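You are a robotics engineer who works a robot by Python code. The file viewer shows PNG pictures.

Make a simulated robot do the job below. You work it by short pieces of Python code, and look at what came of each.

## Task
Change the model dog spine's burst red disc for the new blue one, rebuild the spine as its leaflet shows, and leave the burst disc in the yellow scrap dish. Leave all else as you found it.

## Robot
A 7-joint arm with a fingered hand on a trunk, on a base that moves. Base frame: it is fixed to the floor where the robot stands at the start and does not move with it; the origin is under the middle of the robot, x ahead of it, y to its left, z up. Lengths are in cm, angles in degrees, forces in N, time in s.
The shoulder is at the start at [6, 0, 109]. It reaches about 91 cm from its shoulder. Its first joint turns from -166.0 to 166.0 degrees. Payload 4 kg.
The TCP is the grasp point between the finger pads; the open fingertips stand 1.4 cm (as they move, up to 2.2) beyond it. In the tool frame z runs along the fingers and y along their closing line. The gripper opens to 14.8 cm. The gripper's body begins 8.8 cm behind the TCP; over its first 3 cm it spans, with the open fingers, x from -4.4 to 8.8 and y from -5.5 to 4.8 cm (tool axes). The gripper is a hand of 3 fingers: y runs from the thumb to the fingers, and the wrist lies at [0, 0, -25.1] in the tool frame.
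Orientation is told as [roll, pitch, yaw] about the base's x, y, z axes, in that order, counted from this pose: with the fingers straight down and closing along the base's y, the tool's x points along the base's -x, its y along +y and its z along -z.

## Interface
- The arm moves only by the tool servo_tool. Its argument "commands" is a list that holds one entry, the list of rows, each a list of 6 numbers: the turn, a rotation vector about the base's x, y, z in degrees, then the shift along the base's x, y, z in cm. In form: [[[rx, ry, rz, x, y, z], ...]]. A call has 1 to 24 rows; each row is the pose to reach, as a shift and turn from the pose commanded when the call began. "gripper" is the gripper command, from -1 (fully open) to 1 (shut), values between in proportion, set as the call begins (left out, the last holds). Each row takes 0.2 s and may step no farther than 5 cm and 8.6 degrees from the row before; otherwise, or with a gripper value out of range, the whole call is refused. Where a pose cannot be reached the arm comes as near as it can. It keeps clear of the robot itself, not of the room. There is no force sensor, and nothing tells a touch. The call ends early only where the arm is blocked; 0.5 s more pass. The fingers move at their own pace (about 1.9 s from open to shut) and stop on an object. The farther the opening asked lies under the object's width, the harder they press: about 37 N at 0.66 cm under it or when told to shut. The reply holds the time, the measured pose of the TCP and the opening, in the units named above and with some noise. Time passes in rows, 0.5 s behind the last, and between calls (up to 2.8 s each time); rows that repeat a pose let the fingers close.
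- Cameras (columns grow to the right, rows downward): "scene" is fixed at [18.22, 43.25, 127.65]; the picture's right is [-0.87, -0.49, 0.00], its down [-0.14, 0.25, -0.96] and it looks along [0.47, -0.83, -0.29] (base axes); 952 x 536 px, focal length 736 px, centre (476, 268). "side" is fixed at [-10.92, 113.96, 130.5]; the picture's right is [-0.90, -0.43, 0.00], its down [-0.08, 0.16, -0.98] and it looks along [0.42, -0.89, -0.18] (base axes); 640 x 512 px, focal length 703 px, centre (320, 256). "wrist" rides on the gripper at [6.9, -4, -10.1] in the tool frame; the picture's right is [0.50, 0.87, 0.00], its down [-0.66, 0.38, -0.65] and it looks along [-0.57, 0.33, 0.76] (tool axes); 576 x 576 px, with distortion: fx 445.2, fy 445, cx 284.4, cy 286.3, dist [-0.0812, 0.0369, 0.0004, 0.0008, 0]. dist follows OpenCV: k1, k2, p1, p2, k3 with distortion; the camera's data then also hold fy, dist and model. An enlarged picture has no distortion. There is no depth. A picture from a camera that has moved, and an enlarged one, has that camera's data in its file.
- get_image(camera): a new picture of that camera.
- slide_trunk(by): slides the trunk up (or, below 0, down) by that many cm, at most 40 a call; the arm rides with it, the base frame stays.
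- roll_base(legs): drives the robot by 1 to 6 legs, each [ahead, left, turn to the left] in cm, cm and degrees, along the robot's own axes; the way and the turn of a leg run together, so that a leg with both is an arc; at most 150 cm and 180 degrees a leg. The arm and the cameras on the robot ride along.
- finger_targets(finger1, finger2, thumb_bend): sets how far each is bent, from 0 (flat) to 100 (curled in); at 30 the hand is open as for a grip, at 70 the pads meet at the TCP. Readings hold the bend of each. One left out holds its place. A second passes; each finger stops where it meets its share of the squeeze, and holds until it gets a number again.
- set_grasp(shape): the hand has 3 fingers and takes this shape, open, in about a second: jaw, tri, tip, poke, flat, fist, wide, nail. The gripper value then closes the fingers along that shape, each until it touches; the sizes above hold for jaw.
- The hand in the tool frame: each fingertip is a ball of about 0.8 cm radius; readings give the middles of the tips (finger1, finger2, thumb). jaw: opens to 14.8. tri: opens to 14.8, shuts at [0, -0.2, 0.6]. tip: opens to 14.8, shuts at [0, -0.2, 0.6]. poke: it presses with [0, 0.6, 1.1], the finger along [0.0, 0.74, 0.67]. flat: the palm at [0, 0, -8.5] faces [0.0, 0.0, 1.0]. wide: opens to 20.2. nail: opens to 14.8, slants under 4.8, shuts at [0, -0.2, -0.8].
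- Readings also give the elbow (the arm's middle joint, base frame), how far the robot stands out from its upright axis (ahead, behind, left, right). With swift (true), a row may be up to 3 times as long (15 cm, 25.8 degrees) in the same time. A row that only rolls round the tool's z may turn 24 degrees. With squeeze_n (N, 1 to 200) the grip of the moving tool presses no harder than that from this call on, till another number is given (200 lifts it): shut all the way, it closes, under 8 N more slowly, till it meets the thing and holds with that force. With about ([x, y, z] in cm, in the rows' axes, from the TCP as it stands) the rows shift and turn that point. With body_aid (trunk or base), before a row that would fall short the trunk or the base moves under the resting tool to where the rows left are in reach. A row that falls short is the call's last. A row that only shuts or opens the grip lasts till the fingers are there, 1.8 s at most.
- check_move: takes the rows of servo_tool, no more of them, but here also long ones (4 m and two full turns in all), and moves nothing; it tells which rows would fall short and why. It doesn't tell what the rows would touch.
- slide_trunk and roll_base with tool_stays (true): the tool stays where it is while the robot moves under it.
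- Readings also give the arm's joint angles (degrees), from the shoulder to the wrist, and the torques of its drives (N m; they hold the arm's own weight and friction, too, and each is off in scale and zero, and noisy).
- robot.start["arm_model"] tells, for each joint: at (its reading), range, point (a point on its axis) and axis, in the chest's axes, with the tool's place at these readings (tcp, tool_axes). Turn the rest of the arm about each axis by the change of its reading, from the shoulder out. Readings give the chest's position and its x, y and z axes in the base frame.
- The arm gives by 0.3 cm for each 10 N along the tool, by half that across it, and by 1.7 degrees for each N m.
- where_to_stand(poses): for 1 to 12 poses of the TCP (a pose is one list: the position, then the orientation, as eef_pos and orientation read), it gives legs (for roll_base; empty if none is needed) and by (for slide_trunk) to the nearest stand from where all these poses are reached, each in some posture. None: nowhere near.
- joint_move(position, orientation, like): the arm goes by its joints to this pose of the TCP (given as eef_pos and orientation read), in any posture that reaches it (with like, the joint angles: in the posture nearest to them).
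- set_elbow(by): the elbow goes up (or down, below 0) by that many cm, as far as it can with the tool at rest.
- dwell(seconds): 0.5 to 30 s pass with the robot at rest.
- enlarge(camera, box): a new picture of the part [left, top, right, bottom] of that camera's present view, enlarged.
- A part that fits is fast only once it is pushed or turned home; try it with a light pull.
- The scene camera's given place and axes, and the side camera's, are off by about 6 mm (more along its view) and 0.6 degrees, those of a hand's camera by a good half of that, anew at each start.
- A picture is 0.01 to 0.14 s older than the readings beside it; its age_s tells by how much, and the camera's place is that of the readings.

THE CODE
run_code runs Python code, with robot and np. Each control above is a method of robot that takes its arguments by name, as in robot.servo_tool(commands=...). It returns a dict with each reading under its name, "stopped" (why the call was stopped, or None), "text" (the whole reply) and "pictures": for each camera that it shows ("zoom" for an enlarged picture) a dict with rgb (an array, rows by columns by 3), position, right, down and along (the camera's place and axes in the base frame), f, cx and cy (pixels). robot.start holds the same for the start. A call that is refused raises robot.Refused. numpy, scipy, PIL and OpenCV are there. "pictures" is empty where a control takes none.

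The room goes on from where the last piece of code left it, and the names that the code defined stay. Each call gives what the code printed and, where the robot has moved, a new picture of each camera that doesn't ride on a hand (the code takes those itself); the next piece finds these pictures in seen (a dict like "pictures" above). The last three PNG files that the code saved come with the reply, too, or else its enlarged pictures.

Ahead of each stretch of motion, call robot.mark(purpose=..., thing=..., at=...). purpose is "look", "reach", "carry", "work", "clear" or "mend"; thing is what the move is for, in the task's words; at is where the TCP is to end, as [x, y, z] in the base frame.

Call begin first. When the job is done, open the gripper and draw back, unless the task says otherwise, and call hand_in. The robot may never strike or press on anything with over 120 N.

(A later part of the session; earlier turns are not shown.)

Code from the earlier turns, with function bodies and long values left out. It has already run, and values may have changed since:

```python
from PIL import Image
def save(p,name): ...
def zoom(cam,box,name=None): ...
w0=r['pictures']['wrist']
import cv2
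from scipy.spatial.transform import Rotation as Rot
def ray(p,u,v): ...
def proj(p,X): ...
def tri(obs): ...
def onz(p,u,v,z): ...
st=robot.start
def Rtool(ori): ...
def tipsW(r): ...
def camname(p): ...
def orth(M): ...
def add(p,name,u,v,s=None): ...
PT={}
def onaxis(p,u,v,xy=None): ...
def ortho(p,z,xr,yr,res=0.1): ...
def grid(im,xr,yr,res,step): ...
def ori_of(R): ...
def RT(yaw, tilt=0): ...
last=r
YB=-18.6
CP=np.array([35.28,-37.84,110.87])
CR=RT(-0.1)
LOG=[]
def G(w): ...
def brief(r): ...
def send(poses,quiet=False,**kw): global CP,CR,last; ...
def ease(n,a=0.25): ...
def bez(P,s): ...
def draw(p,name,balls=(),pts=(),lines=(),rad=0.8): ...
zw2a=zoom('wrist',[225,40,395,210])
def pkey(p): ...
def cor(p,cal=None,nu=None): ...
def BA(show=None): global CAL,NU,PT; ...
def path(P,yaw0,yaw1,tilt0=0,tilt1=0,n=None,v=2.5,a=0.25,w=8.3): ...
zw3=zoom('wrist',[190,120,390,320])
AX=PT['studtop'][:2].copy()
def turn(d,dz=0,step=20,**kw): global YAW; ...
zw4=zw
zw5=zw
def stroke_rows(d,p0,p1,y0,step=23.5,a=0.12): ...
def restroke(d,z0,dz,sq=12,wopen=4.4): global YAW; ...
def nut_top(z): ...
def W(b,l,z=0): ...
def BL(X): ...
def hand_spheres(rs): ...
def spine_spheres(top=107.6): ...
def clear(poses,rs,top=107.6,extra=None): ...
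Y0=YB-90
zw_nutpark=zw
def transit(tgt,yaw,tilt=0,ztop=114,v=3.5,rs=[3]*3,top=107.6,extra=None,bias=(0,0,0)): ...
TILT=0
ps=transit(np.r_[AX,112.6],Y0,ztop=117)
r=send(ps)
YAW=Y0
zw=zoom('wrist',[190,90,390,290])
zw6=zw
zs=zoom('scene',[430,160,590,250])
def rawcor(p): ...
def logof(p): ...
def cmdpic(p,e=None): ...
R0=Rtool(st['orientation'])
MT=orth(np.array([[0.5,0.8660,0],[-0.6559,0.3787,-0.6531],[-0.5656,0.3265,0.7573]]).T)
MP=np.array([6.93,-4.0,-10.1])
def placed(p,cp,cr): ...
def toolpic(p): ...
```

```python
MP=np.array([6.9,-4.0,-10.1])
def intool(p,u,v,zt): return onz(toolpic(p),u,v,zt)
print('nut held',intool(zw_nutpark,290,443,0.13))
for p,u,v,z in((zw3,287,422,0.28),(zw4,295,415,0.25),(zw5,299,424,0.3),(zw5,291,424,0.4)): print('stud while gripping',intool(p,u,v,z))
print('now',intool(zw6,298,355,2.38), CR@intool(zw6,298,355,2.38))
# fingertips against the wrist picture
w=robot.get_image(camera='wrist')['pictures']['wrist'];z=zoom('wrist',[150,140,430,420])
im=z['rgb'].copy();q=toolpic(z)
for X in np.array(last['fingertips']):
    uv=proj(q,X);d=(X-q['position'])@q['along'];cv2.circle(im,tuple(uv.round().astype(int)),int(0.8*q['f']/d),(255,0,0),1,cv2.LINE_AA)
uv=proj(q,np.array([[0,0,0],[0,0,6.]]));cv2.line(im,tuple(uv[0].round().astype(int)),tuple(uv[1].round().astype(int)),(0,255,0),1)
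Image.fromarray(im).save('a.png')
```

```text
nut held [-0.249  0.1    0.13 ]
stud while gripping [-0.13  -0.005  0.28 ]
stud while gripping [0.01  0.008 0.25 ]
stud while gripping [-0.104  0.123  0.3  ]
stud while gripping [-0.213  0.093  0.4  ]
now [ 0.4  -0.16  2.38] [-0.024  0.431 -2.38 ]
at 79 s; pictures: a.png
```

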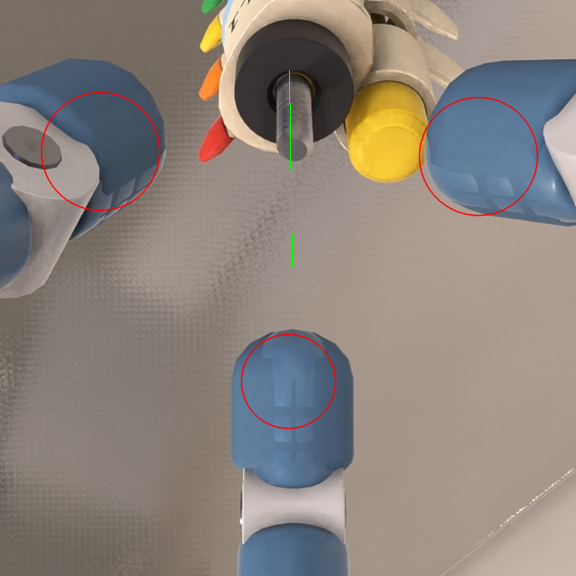

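```python
def line(tgt,n=None,v=1.2,R=None):
    tgt=np.array(tgt,float);R=CR if R is None else R
    if n is None: n=max(2,int(np.ceil(np.linalg.norm(tgt-CP)/v*1.3)))
    rv=Rot.from_matrix(R@CR.T).as_rotvec()
    return [(CP+(tgt-CP)*s,Rot.from_rotvec(rv*s).as_matrix()@CR) for s in ease(n,0.3)]
r=send(line([AX[0],AX[1]+0.3,109.0]))
zw=zoom('wrist',[170,140,410,380]);save(zw,'b.png');zw7=zw
zs=zoom('scene',[430,160,590,250]);draw(zs,'c.png',balls=tipsW(r),pts=[PT['studtop']])
```

```text
t 80.5 pos [56.83, -36.14, 108.97] err [ 0.003  0.02  -0.03 ] ori [0.0, -0.2, -108.6] rerr [-0.19  0.06 -0.  ] w 4.25 stopped None
   q [1.3, 27.3, -29.1, 78.3, 12.8, 77.8, -11.9] tq [0.2, -10.28, -1.51, -7.59, 0.04, 0.04, 0.01] bend [59.0, 58.0, 59.0] tips [[2.48, 1.46, 0.62], [-2.6, 1.45, 0.65], [0.02, -3.0, 0.57]]
at 80 s; pictures: scene, side, b.png, c.png
```

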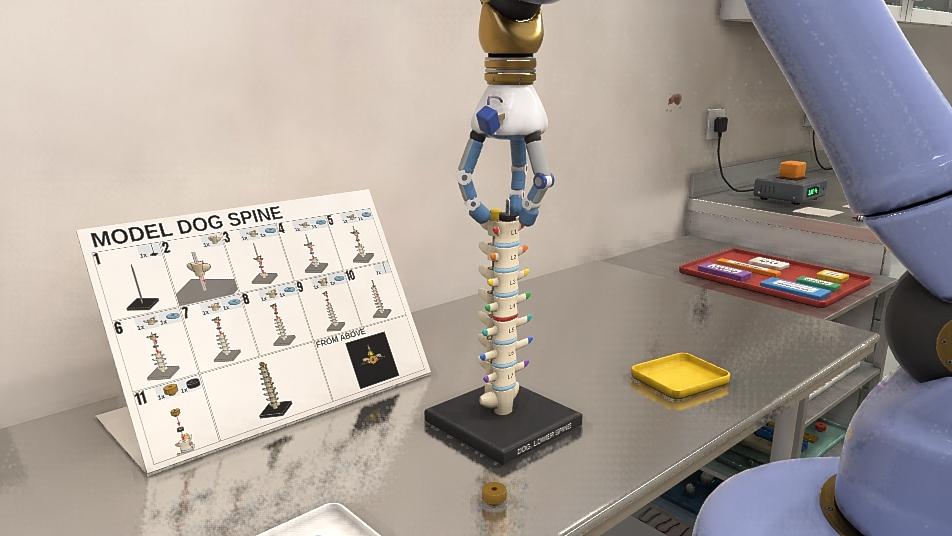

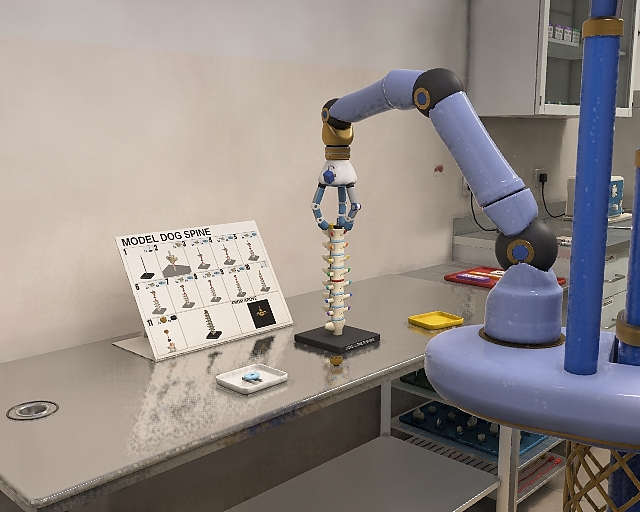

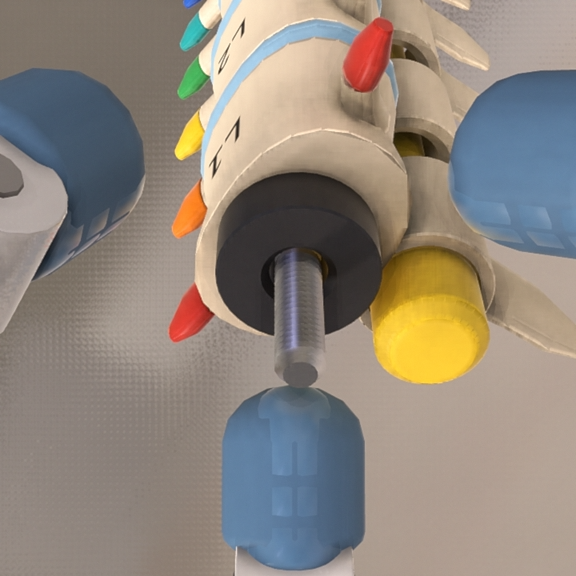

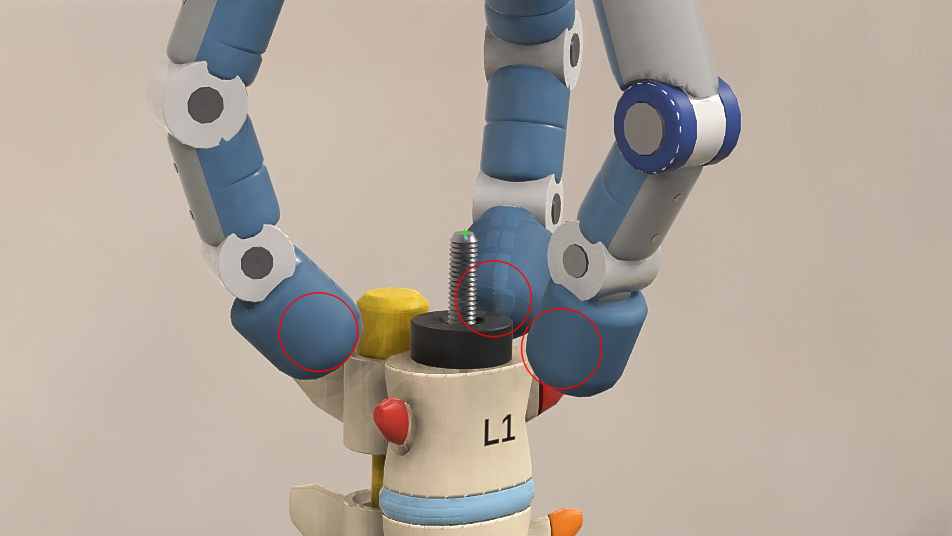

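```python
s=intool(zw7,301,374,108.98-110.22);print(s,CR@s)
robot.mark(purpose='reach',thing='black spacer of the spine',at=list(CP))
r=send([(CP.copy(),CR)],gripper=1,squeeze_n=6)
zw=zoom('wrist',[170,140,410,380]);save(zw,'a.png')
zs=zoom('scene',[430,160,590,250]);draw(zs,'c.png',balls=tipsW(r),pts=[PT['studtop']])
```

```text
[ 0.125  0.017 -1.24 ] [0.056 0.113 1.24 ]
t 82.0 pos [56.83, -36.22, 109.15] err [ 0.003 -0.06   0.15 ] ori [0.0, -0.2, -108.7] rerr [-0.19  0.06 -0.1 ] w 1.54 stopped None
   q [1.3, 27.2, -29.1, 78.2, 12.8, 77.8, -11.8] tq [-0.36, -10.16, -1.5, -6.66, 0.05, -0.23, -0.06] bend [65.0, 65.0, 66.0] tips [[1.53, 0.9, 0.57], [-1.49, 0.93, 0.67], [0.06, -1.5, 0.57]]
at 82 s; pictures: scene, side, a.png, c.png
```

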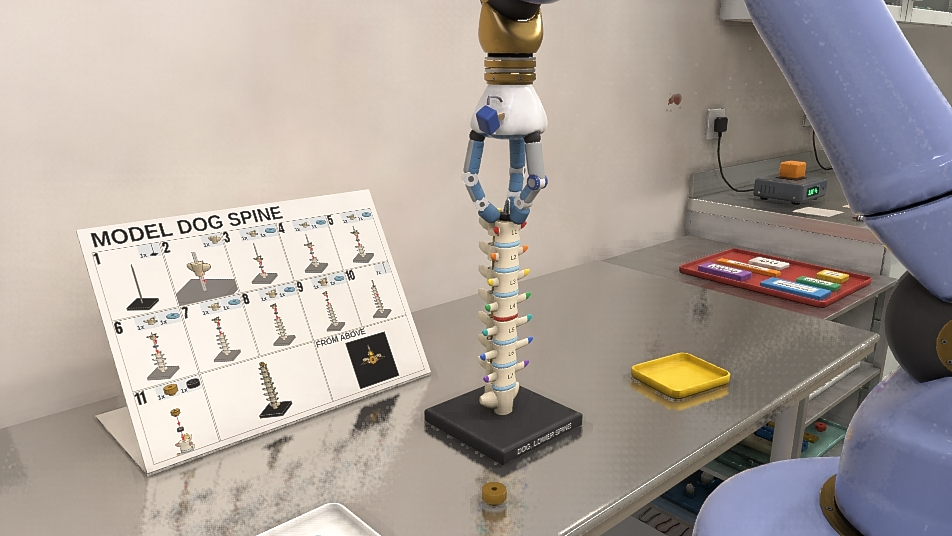

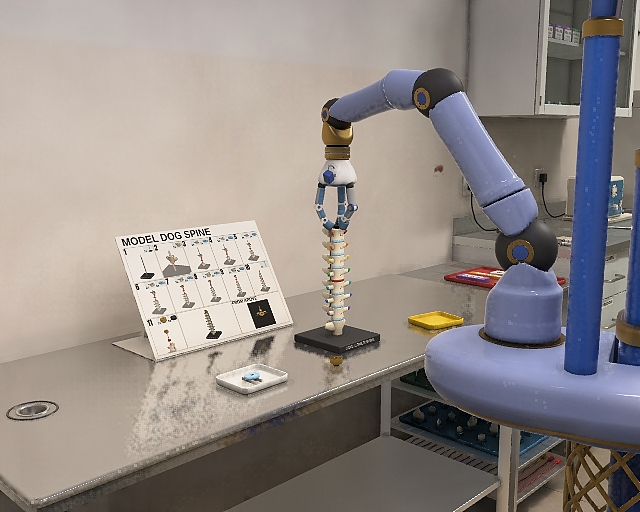

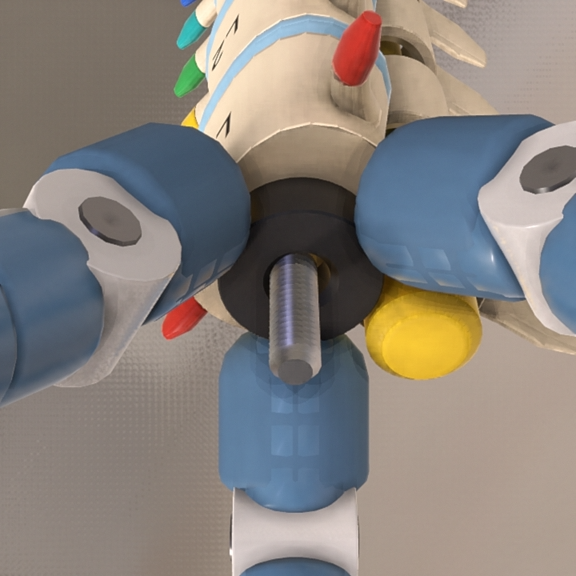

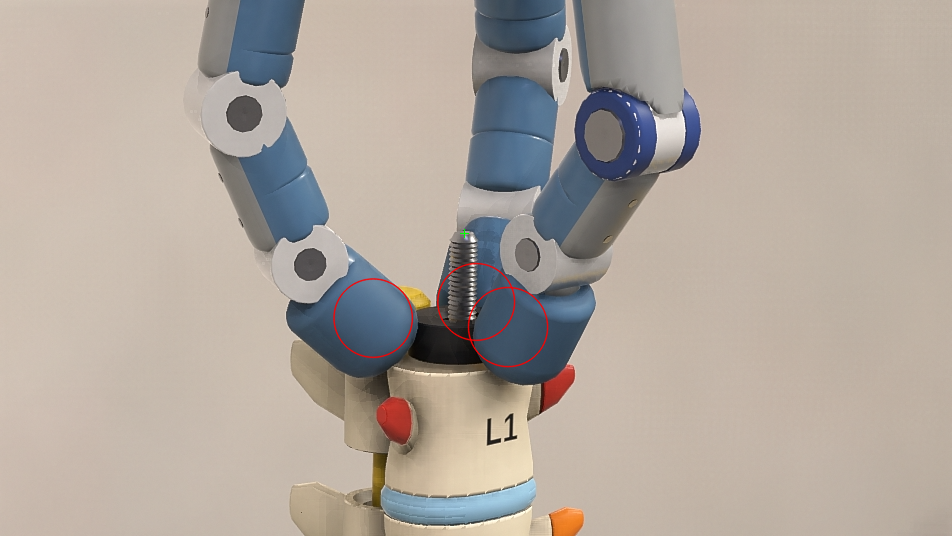

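```python
SPC=W(53,4.5)
robot.mark(purpose='carry',thing='black spacer of the spine',at=[SPC[0],SPC[1],81.5])
r=send(line(CP+[0,0,3.8],v=1.0))
zw=zoom('wrist',[190,120,390,320]);save(zw,'a.png');zw_sp=zw
zs=zoom('scene',[430,160,590,250]);draw(zs,'c.png',balls=tipsW(r),pts=[PT['studtop']])
```

```text
t 83.4 pos [56.87, -36.43, 112.85] err [ 0.043 -0.27   0.05 ] ori [0.0, -0.2, -108.7] rerr [-0.19  0.06 -0.1 ] w 1.39 stopped None
   q [2.2, 26.7, -29.1, 72.2, 12.4, 84.1, -11.4] tq [0.21, -10.12, -1.59, -7.04, 0.06, 0.13, -0.05] bend [67.0, 67.0, 67.0] tips [[1.35, 0.75, 0.47], [-1.21, 0.72, 0.52], [-0.03, -1.29, 0.64]]
at 83 s; pictures: scene, side, a.png, c.png
```

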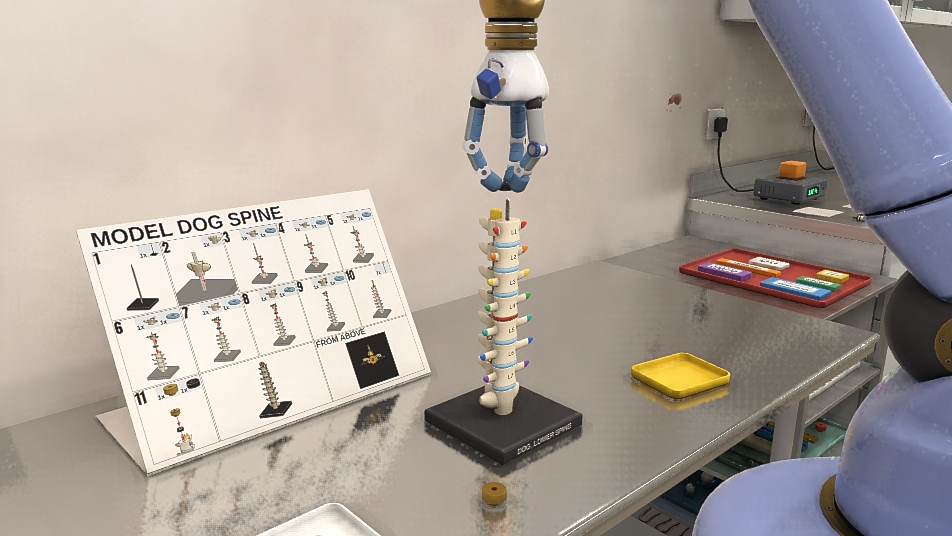

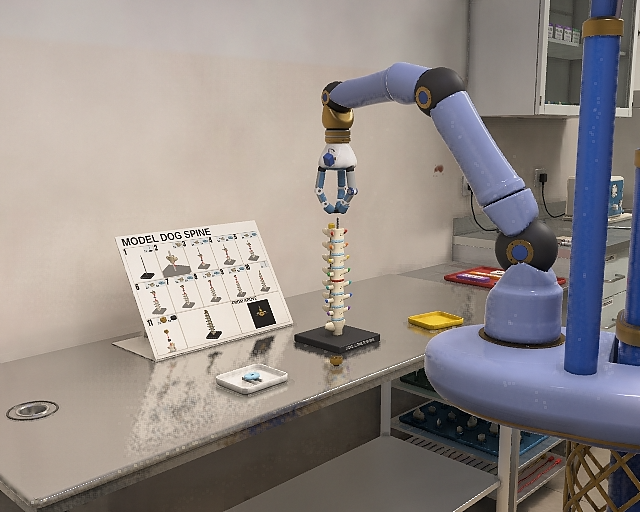

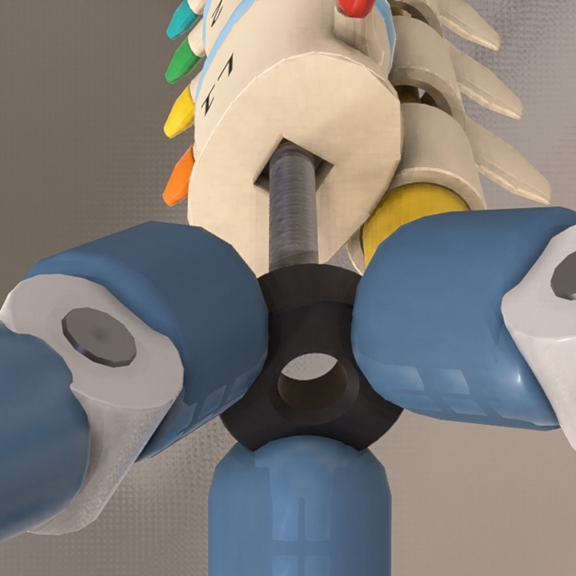

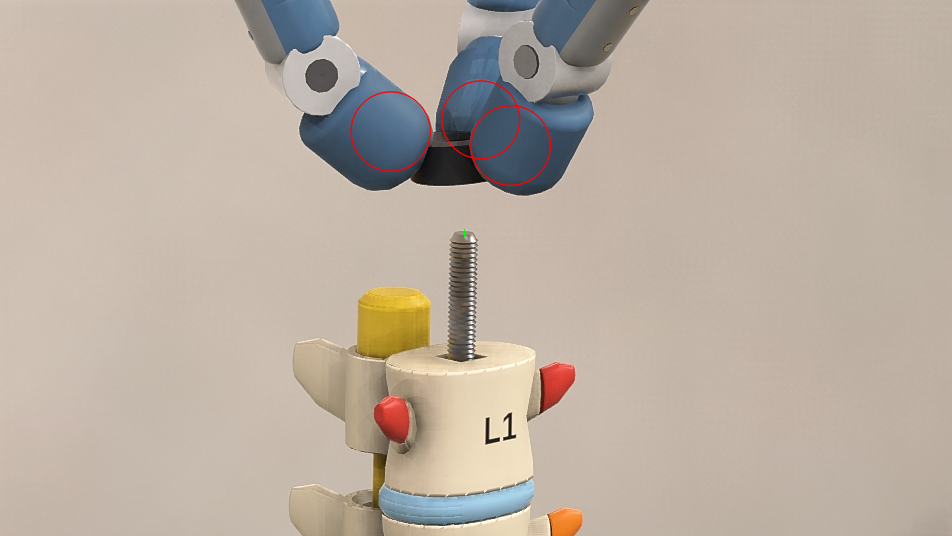

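```python
def descend_to(tgt,yaw,tilt=0,v=3.2,rs=[2]*3,top=107.6,extra=None,up=0.5):
    tgt=np.array(tgt,float);h=lambda p,z:np.r_[p[:2],z]
    ps=path([CP,h(CP+(tgt-CP)*0.5,CP[2]+up),h(tgt,CP[2]+up),h(tgt,(CP[2]+tgt[2])/2),h(tgt,tgt[2]+3),tgt],YAW,yaw,TILT,tilt,v=v)
    clear(ps,rs,top,extra);return ps
ps=descend_to(SPC+[0,0,81.75],Y0,v=3.4);print(len(ps))
r=send(ps)
zw=zoom('wrist',[190,120,390,320]);save(zw,'a.png')
zs=zoom('scene',[350,450,500,536]);draw(zs,'c.png',balls=tipsW(r))
zd=zoom('side',[240,330,350,418]);draw(zd,'b.png',balls=tipsW(r))
```

```text
clear spine [ 1.3  1.3  2.2  3.9  6.3  7.7  9.2 10.2 11.  12.  12.6 12.9 12.9 12.8 12.9 13.  13.  13.  13.  13. ] min over table 0.25
20
t 87.9 pos [51.57, -12.86, 81.92] err [-0.097 -0.22   0.17 ] ori [-0.1, 0.1, -108.5] rerr [0.13 0.06 0.1 ] w 1.38 stopped None
   q [-19.0, 37.8, -14.1, 114.8, 17.9, 29.6, 10.5] tq [0.14, -8.81, -0.93, -3.05, 0.01, -0.29, 0.0] bend [67.0, 68.0, 67.0] tips [[1.34, 0.67, 0.42], [-1.13, 0.66, 0.5], [-0.03, -1.21, 0.5]]
at 88 s; pictures: scene, side, a.png, c.png, b.png
```

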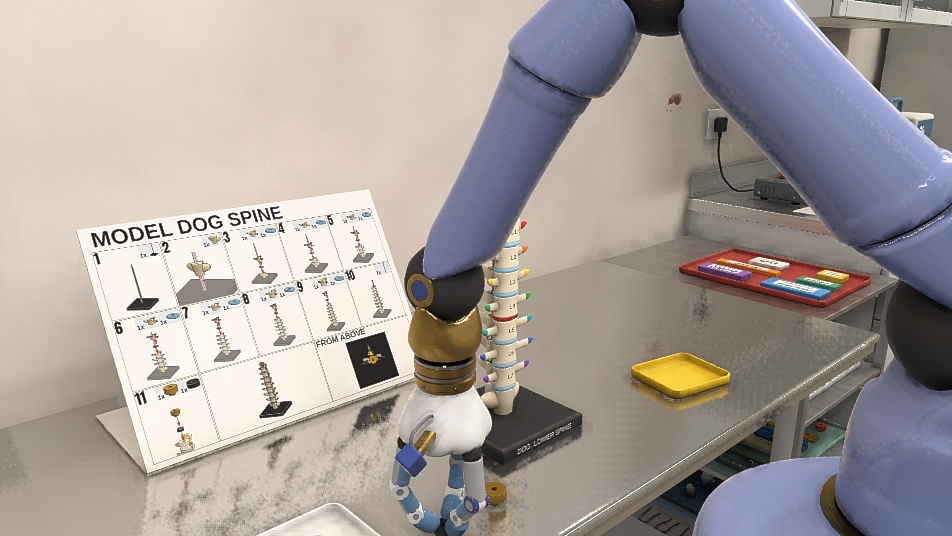

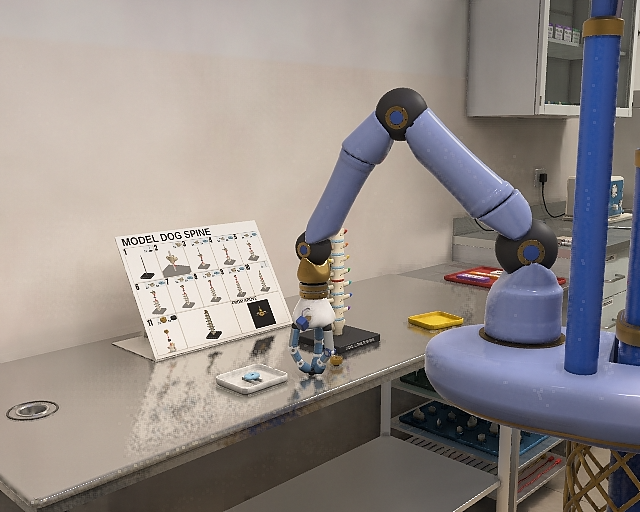

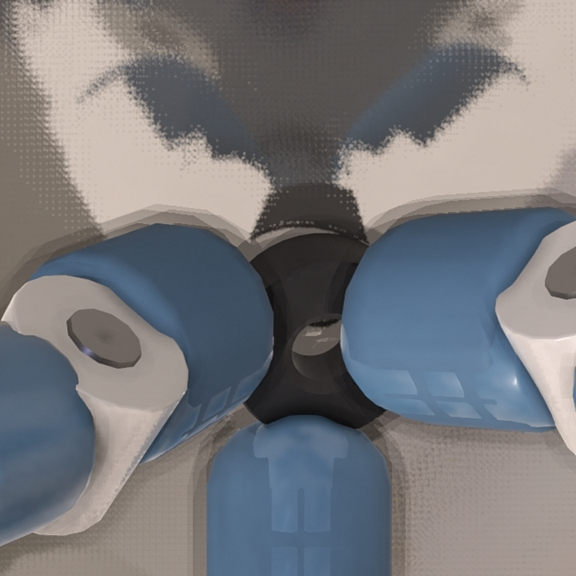

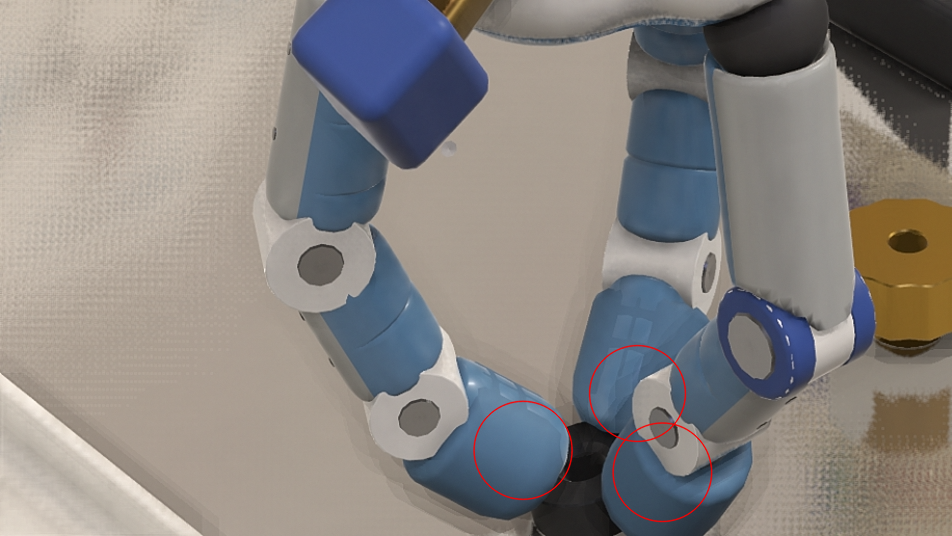

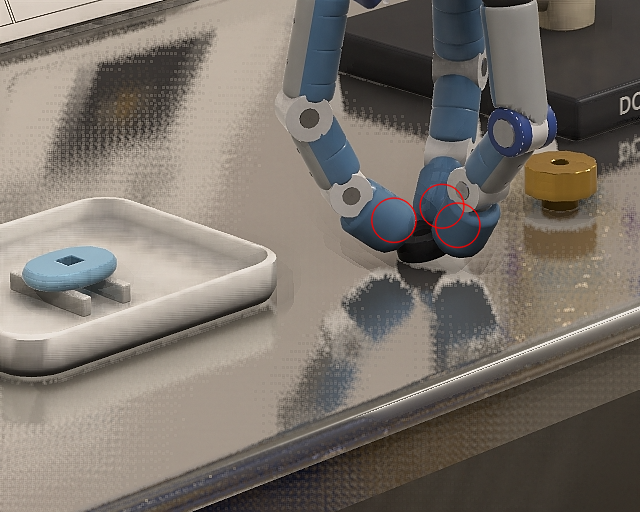

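```python
robot.mark(purpose='clear',thing='black spacer of the spine',at=list(CP+[0,0,2]))
r=send([(CP.copy(),CR)],gripper=G(4.3))
SPCPOSE=(CP.copy(),YAW)
zw=zoom('wrist',[190,120,390,320]);save(zw,'a.png');zw_sppark=zw
zd=zoom('side',[260,330,370,418]);draw(zd,'b.png',balls=tipsW(r))
```

```text
t 89.4 pos [51.67, -12.8, 81.72] err [ 0.003 -0.16  -0.03 ] ori [-0.1, 0.0, -108.6] rerr [0.03 0.09 0.  ] w 4.38 stopped None
   q [-19.1, 38.1, -14.1, 114.7, 18.0, 29.5, 10.7] tq [0.12, -10.73, -1.2, -4.49, 0.02, 0.11, -0.02] bend [58.0, 59.0, 58.0] tips [[2.6, 1.46, 0.59], [-2.43, 1.3, 0.63], [0.0, -2.86, 0.65]]
at 89 s; pictures: scene, side, a.png, b.png
```

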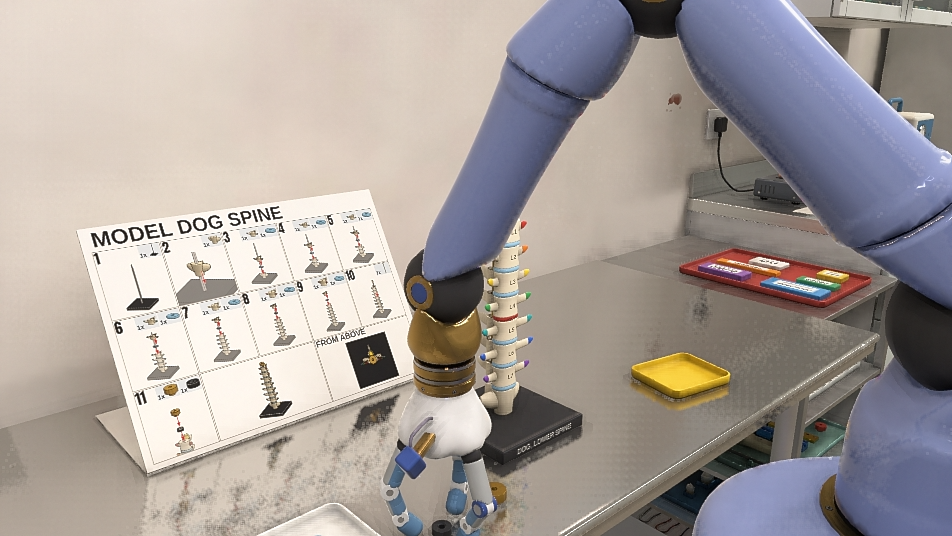

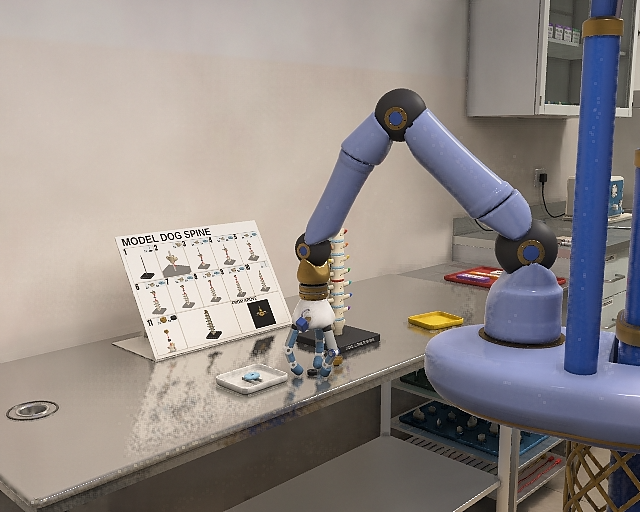

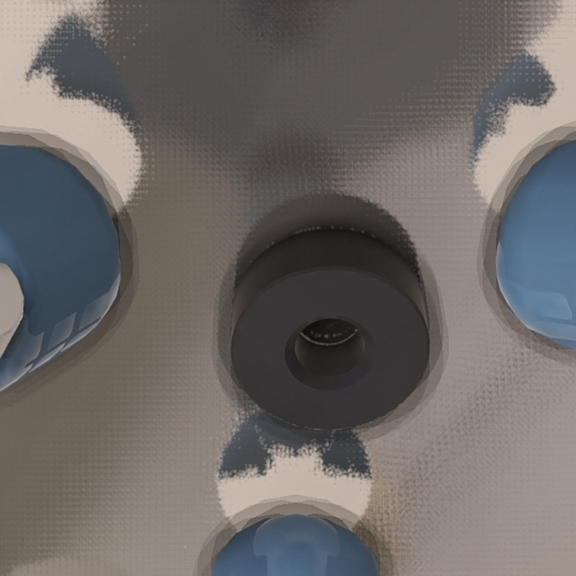

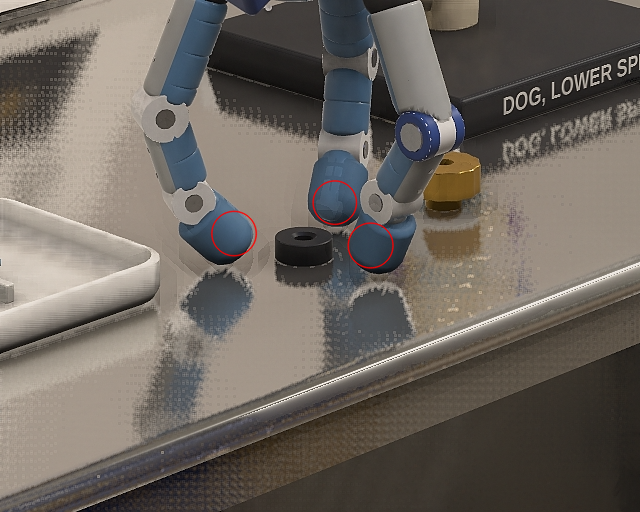

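```python
HEAD=PT['head'].copy()
YC=Y0-60
robot.mark(purpose='reach',thing='yellow cord of the spine',at=[HEAD[0],HEAD[1],108.5])
ps=transit(np.r_[HEAD[0],HEAD[1]+0.2,113.0],YC,ztop=117,v=4.6);print(len(ps))
r=send(ps);YAW=YC
r=robot.set_grasp(shape='nail');print(r['text'])
r=send(line(CP+[0,0,-0.6],n=4),gripper=G(3.2))
zw=zoom('wrist',[170,100,410,340]);draw(zw,'b.png',pts=[PT['studtop'],PT['head']]);zw8=zw
zs=zoom('scene',[420,160,580,250]);draw(zs,'c.png',balls=tipsW(r),pts=[PT['studtop'],PT['head']])
```

```text
clear spine [12.6 12.7 12.7 12.8 13.1 13.  12.4 12.  11.2 10.4  9.8  8.6  7.4  6.3  5.4  4.9  4.6  4.3  4.   3.6  3.1  2.7  2.5  2.3] min over table 1.42
24
t 94.7 pos [58.93, -36.92, 112.97] err [ 0.144 -0.012 -0.03 ] ori [0.1, -0.2, -168.3] rerr [-0.14  0.18  0.3 ] w 4.3 stopped None
   q [-1.6, 33.5, -39.8, 64.7, 20.6, 88.7, 44.4] tq [-0.47, -11.56, -2.31, -6.62, -0.05, -0.03, -0.03] bend [58.0, 59.0, 58.0] tips [[2.51, 1.46, 0.53], [-2.43, 1.3, 0.63], [0.0, -2.86, 0.65]]
time_s: 95.6
eef_pos: [58.89, -36.91, 113.01]
orientation: [0.0, -0.2, -168.2]
gripper_width: 13.93
shape: nail
bend: [30.0, 30.0, 33.0]
fingertips: [[7.08, 4.11, 0.59], [-7.17, 3.98, 0.59], [0.0, -8.14, 0.64]]
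joint angles: [-1.6, 33.4, -39.8, 64.8, 20.5, 88.6, 44.4]
joint torques: [0.1, -11.02, -2.3, -6.85, 0.03, 0.06, 0.0]
elbow: [31.11, -19.86, 135.21]
trunk travel left (down, up): [-52.5, 6.5]
robot x, y, heading: [4.12, -18.2, -0.0]
stands out: [63.3, 32.8, 31.9, 31.0]
chest position: [4.36, -18.28, 108.9]
chest axes: [[1.0, 0.0, -0.0001], [0.0, 1.0, 0.0], [0.0001, 0.0, 1.0]]
t 99.0 pos [58.83, -36.82, 112.43] err [0.044 0.088 0.03 ] ori [0.0, -0.2, -168.2] rerr [-0.04  0.2   0.4 ] w 3.19 stopped None
   q [-1.9, 33.3, -39.8, 66.0, 20.4, 87.5, 44.3] tq [0.25, -11.06, -2.01, -7.23, 0.08, 0.17, -0.08] bend [66.0, 66.0, 55.0] tips [[2.05, 1.19, -0.8], [-2.09, 1.27, -0.77], [0.04, -2.37, -0.78]]
at 99 s; pictures: scene, side, b.png, c.png
```

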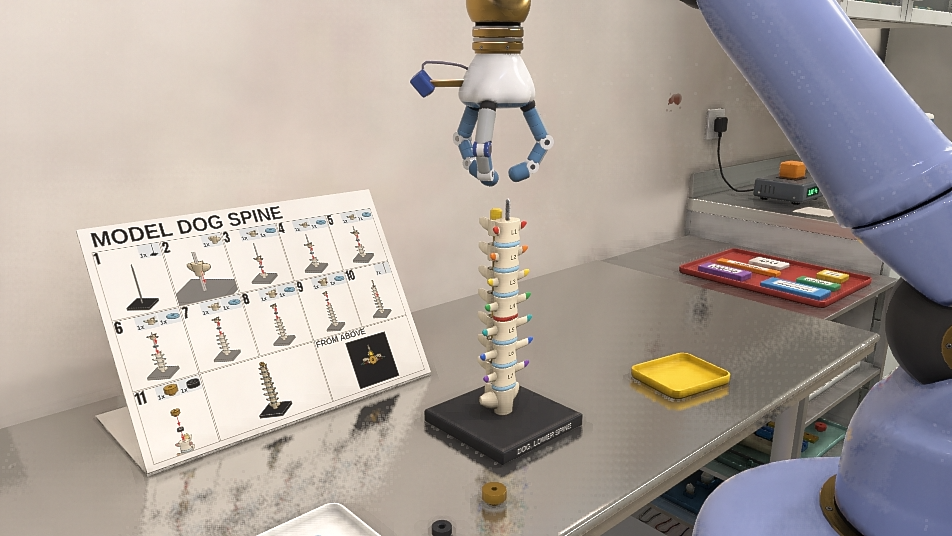

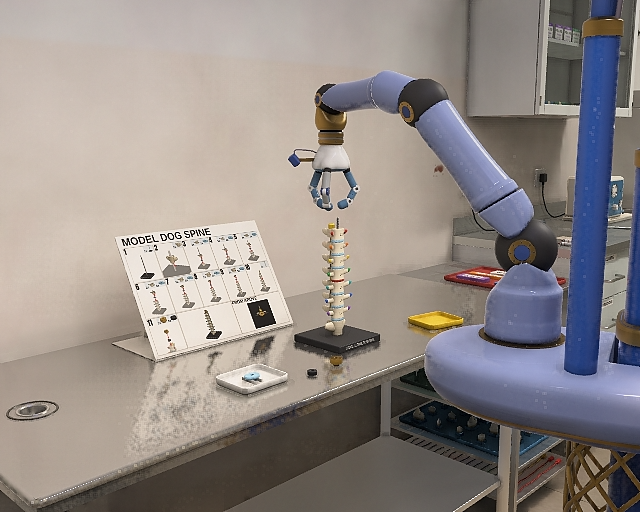

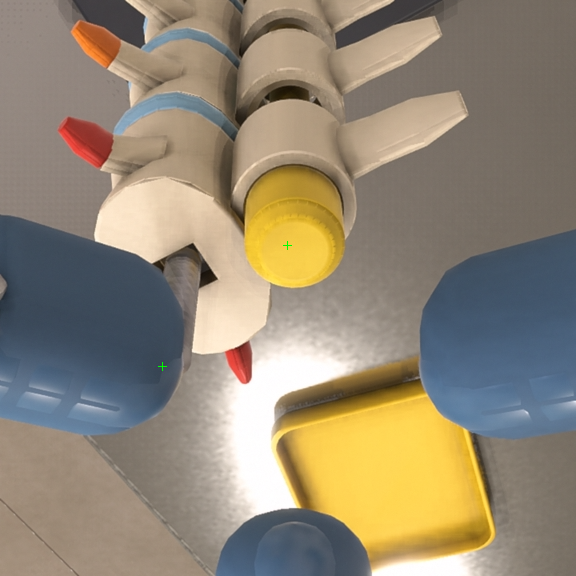

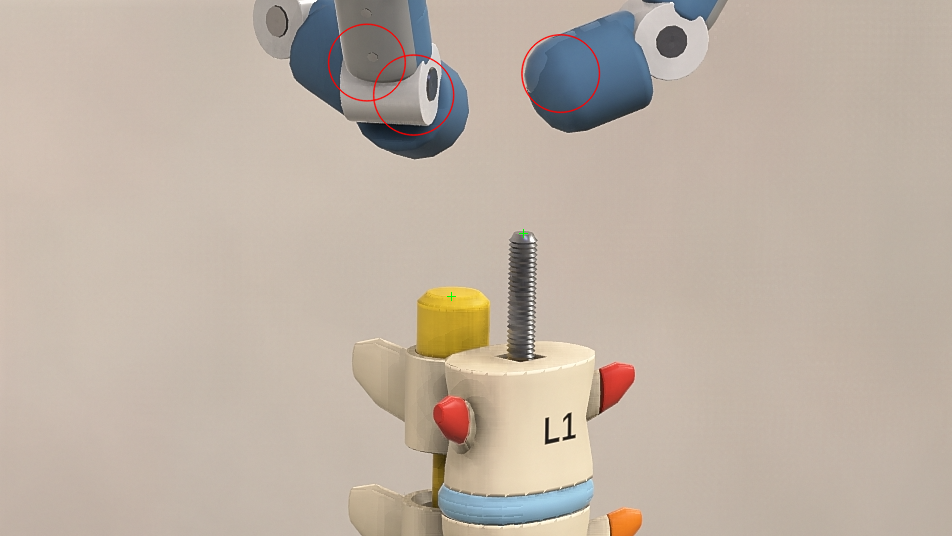

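```python
def bend_of(r_): return 30+(8.2-r_)/0.185
def fingers(f1=None,f2=None,th=None):
    global last
    kw={k:float(v) for k,v in(('finger1',f1),('finger2',f2),('thumb_bend',th)) if v is not None}
    r=robot.finger_targets(**kw);last=r;brief(r);return r
PIN=np.array([0,0.87,0.6])
def tcp_for(X,R,pt): return np.array(X,float)-R@pt
Rc=RT(Y0,45)
hv=tcp_for([HEAD[0],HEAD[1]+0.1,110.6],Rc,PIN)
ps=path([CP,CP+[0,0,0.8],hv+[0,0,1.5],hv],YAW,Y0,0,45,v=2)
clear(ps,[2.9,2.9,9.1]);print(len(ps))
top=tcp_for([HEAD[0],HEAD[1],131],Rc,PIN)
DIRC=-40 # direction of the laid cord, from the table's back direction
Rl=RT(Y0+180+DIRC,-42);print(Rl)
lay=tcp_for(W(65,-36,81.1),Rl,PIN)
def chk(poses):
    rows=[[float(x) for x in np.r_[Rot.from_matrix(R@CR.T).as_rotvec(degrees=True),p-CP]] for p,R in poses]
    print(robot.check_move(commands=[rows])['text'])
chk([(hv,Rc),(top,Rc),(top+W(-3,-14,-12),RT(Y0+60,20)),(lay+[0,0,15],RT(Y0+110,-15)),(lay,Rl)])
```

```text
clear spine [2.1 2.4 2.7 2.8 2.8 2.7 2.6 2.5 2.4 2.4] min over table 22.65
10
[[-0.854 -0.387  0.349]
 [-0.521  0.634 -0.571]
 [ 0.    -0.669 -0.743]]
every row is in reach
fingertips at the last pose, as now bent (base frame): [[47.8, -55.0, 81.9], [51.3, -52.8, 81.9], [50.9, -56.2, 84.3]]
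at 99 s; pictures: scene, side
```

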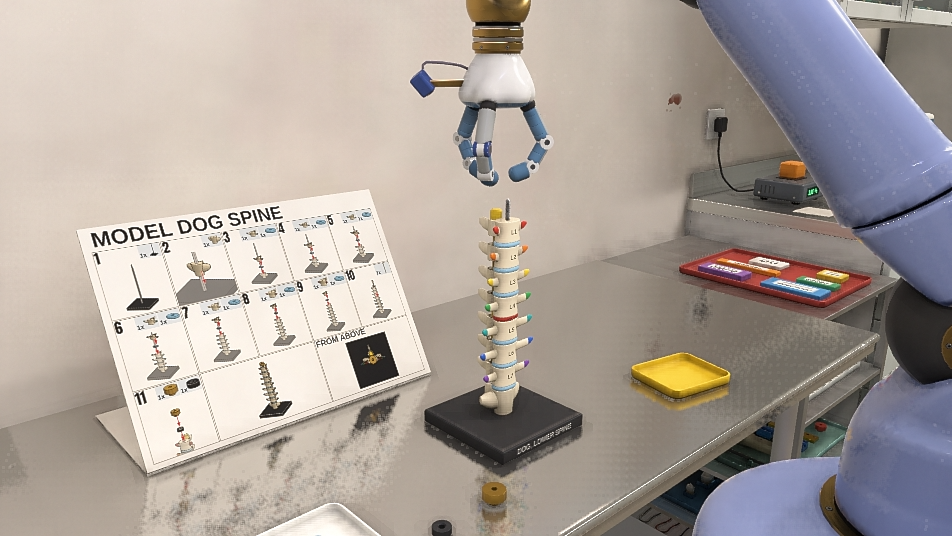

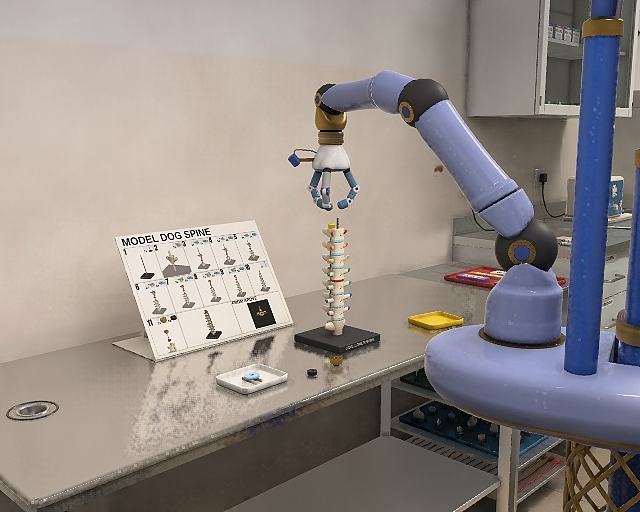

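```python
robot.mark(purpose='reach',thing='yellow cord of the spine',at=list(tcp_for([HEAD[0],HEAD[1],108.2],Rc,PIN)))
r=fingers(59,59,28)
r=send(ps);YAW=Y0;TILT=45
zw=zoom('wrist',[170,140,450,420]);draw(zw,'b.png',pts=[PT['studtop'],PT['head']]);zw9=zw
zs=zoom('scene',[420,160,580,250]);draw(zs,'c.png',balls=tipsW(r),pts=[PT['studtop'],PT['head']])
```

```text
t 100.2 pos [58.84, -36.83, 112.43] err [0.054 0.078 0.03 ] ori [0.0, -0.2, -168.2] rerr [-0.04  0.2   0.4 ] w 4.34 stopped None
   q [-1.9, 33.3, -39.8, 66.0, 20.5, 87.5, 44.3] tq [0.03, -11.14, -2.41, -6.88, 0.05, 0.07, -0.02] bend [69.0, 69.0, 37.0] tips [[1.51, 0.89, -0.43], [-1.45, 0.91, -0.42], [-0.04, -4.69, 0.21]]
t 102.7 pos [57.92, -36.86, 110.33] err [ 0.119 -0.184 -0.079] ori [45.2, -0.1, -108.8] rerr [-0.16 -0.16 -0.2 ] w 5.78 stopped None
   q [-13.7, 0.9, -36.8, 122.1, 15.8, 12.5, -18.2] tq [-0.06, -4.96, -0.26, -8.07, 0.14, -0.86, -0.06] bend [63.0, 63.0, 45.0] tips [[1.93, 1.24, 0.18], [-2.01, 1.17, 0.26], [-0.03, -5.82, 0.75]]
at 103 s; pictures: scene, side, b.png, c.png
```

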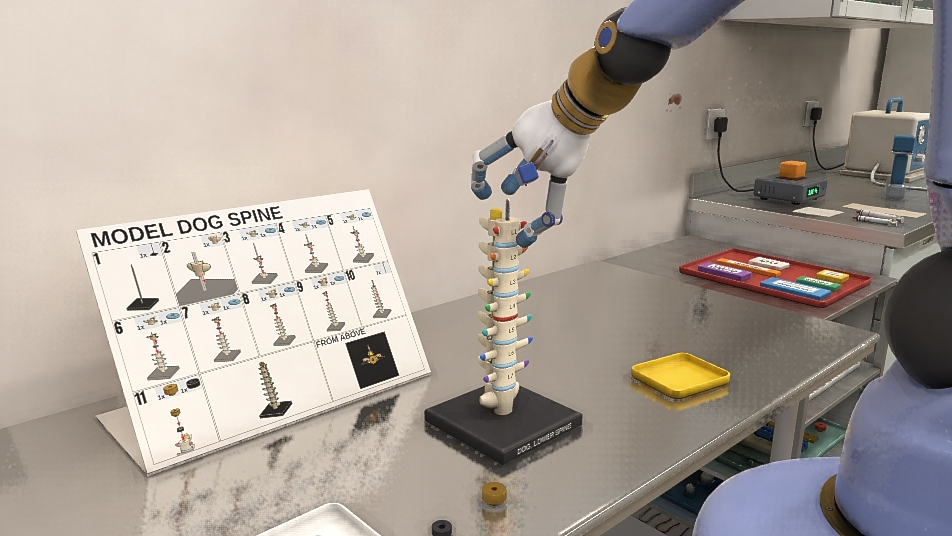

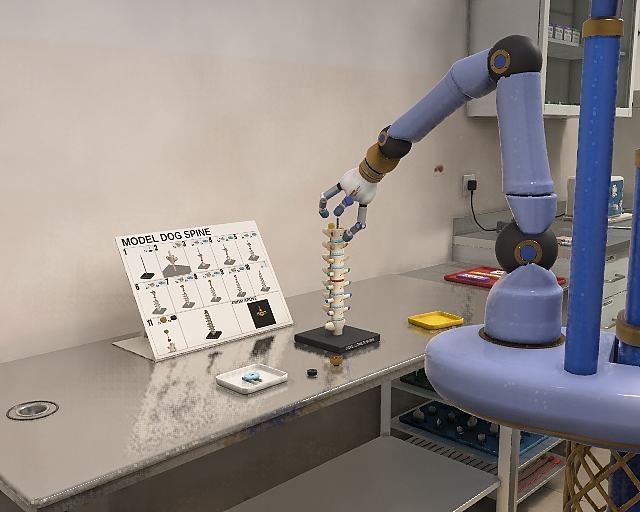

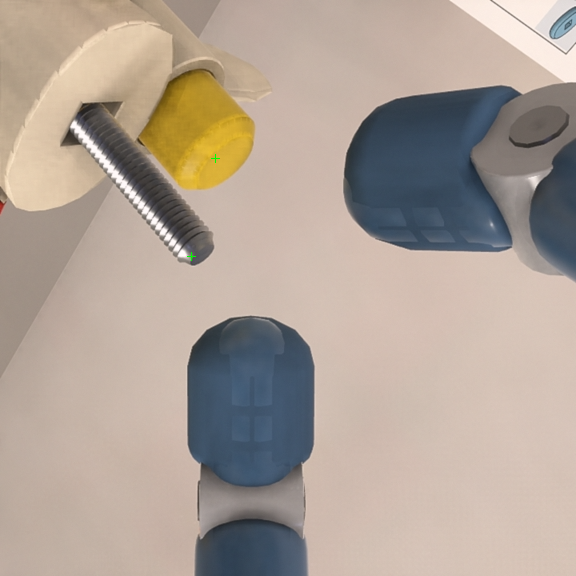

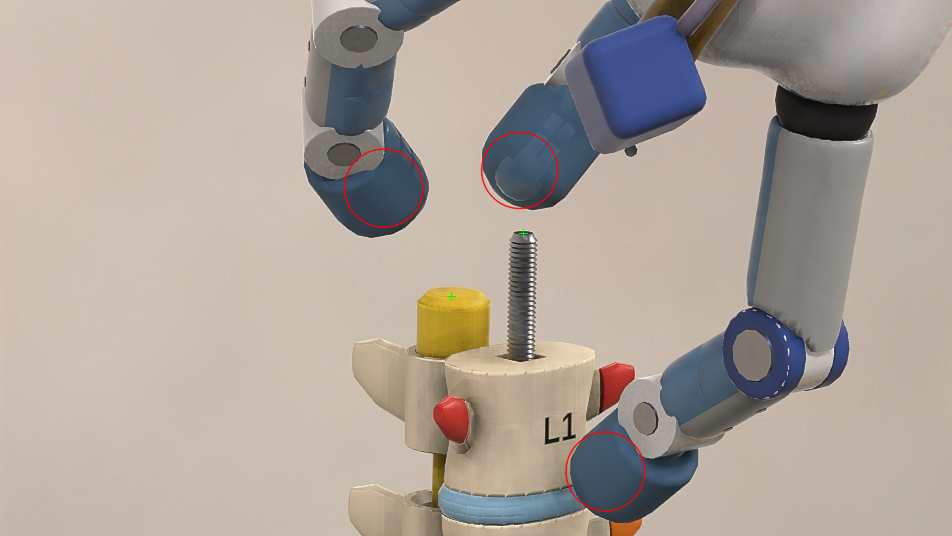

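```python
r=robot.dwell(seconds=0.5);last=r;brief(r)
zw=zoom('wrist',[170,140,450,420]);draw(zw,'b.png',pts=[PT['studtop'],PT['head']]);zw9=zw
zs=zoom('scene',[420,160,580,250]);draw(zs,'c.png',balls=tipsW(r),pts=[PT['studtop'],PT['head']])
```

```text
t 103.2 pos [57.9, -36.84, 110.34] err [ 0.099 -0.164 -0.069] ori [45.1, -0.1, -108.7] rerr [-0.13 -0.06 -0.1 ] w 5.97 stopped None
   q [-13.7, 1.0, -36.8, 122.0, 15.8, 12.6, -18.2] tq [-0.07, -5.05, -0.36, -7.86, 0.01, -0.86, 0.03] bend [62.0, 62.0, 46.0] tips [[2.09, 1.23, 0.24], [-2.16, 1.3, 0.24], [-0.02, -5.87, 0.79]]
at 103 s; pictures: scene, side, b.png, c.png
```

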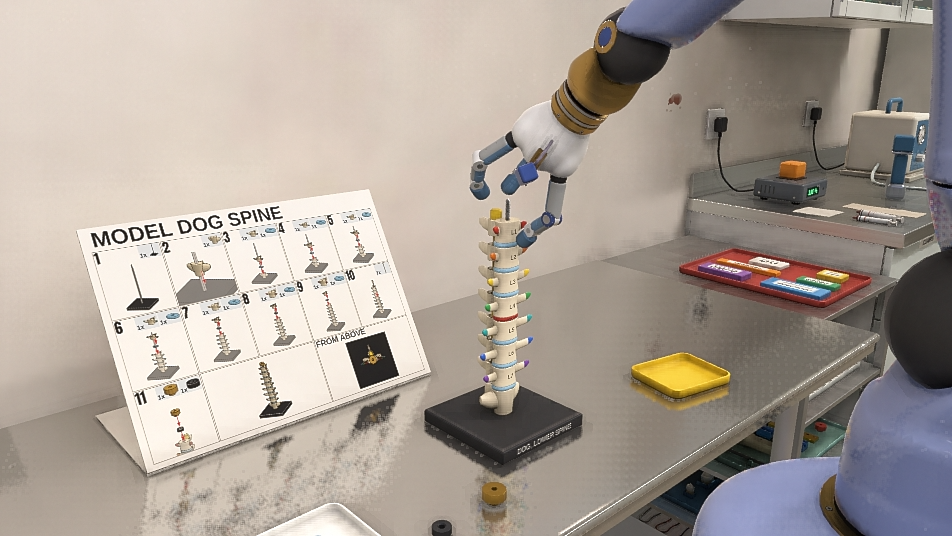

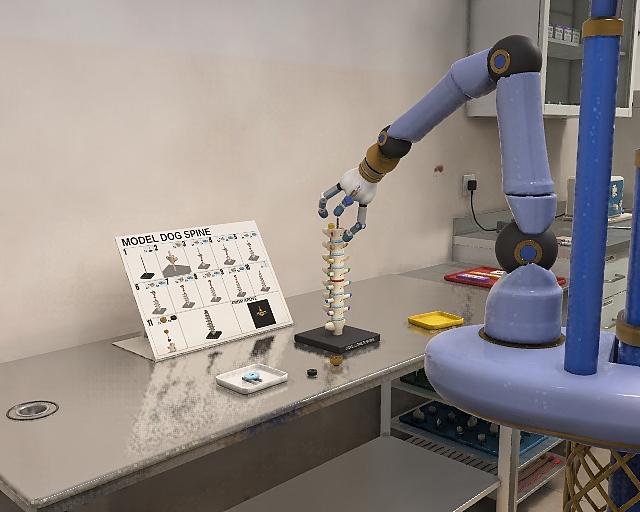

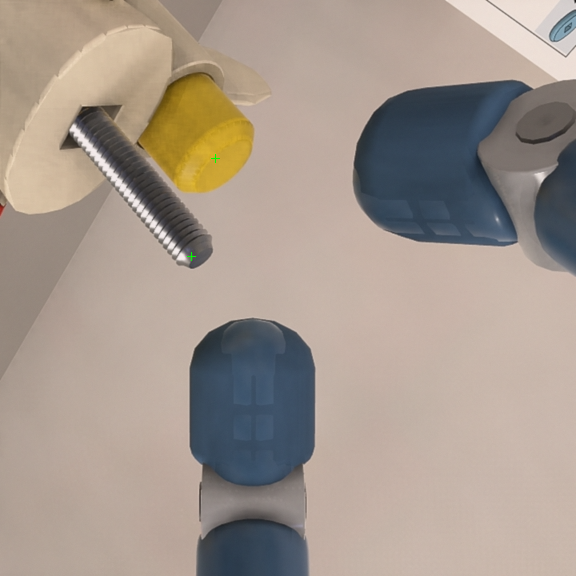

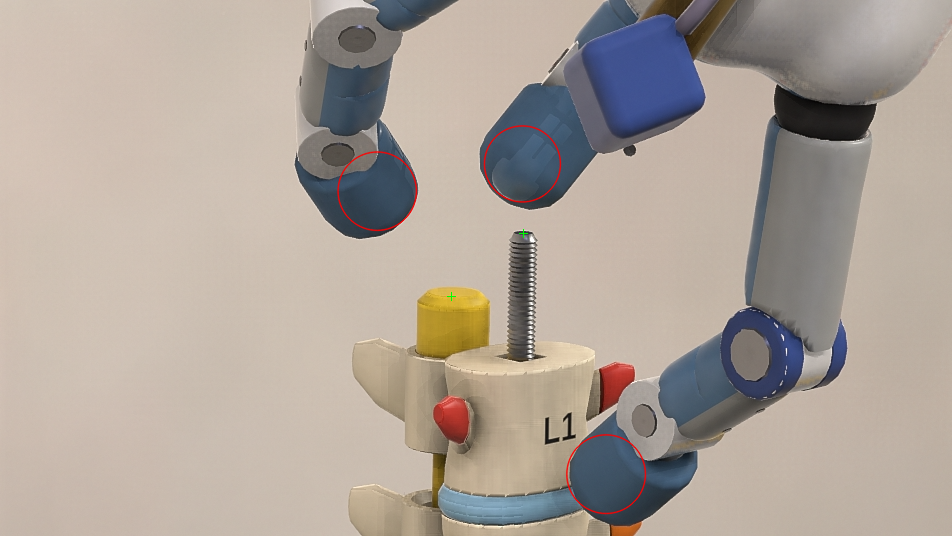

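```python
r=fingers(59,59,28);print(r['text'])
```

```text
t 104.1 pos [57.91, -36.83, 110.34] err [ 0.109 -0.154 -0.069] ori [45.1, -0.1, -108.7] rerr [-0.13 -0.06 -0.1 ] w 6.55 stopped None
   q [-13.7, 1.0, -36.8, 122.0, 15.8, 12.7, -18.2] tq [-0.05, -5.16, -0.22, -7.53, 0.07, -0.95, 0.01] bend [59.0, 59.0, 45.0] tips [[2.51, 1.38, 0.62], [-2.37, 1.43, 0.56], [0.0, -6.16, 0.69]]
time_s: 104.1
eef_pos: [57.91, -36.83, 110.34]
orientation: [45.1, -0.1, -108.7]
gripper_width: 6.55
shape: fingers
bend: [59.0, 59.0, 45.0]
fingertips: [[2.51, 1.38, 0.62], [-2.37, 1.43, 0.56], [0.0, -6.16, 0.69]]
joint angles: [-13.7, 1.0, -36.8, 122.0, 15.8, 12.7, -18.2]
joint torques: [-0.05, -5.16, -0.22, -7.53, 0.07, -0.95, 0.01]
elbow: [14.53, -19.43, 142.47]
trunk travel left (down, up): [-52.5, 6.5]
robot x, y, heading: [4.12, -18.2, -0.0]
stands out: [57.1, 32.8, 31.9, 31.0]
chest position: [4.35, -18.28, 108.9]
chest axes: [[1.0, 0.0, 0.0], [0.0, 1.0, 0.0], [0.0, 0.0, 1.0]]
at 104 s; pictures: scene, side
```

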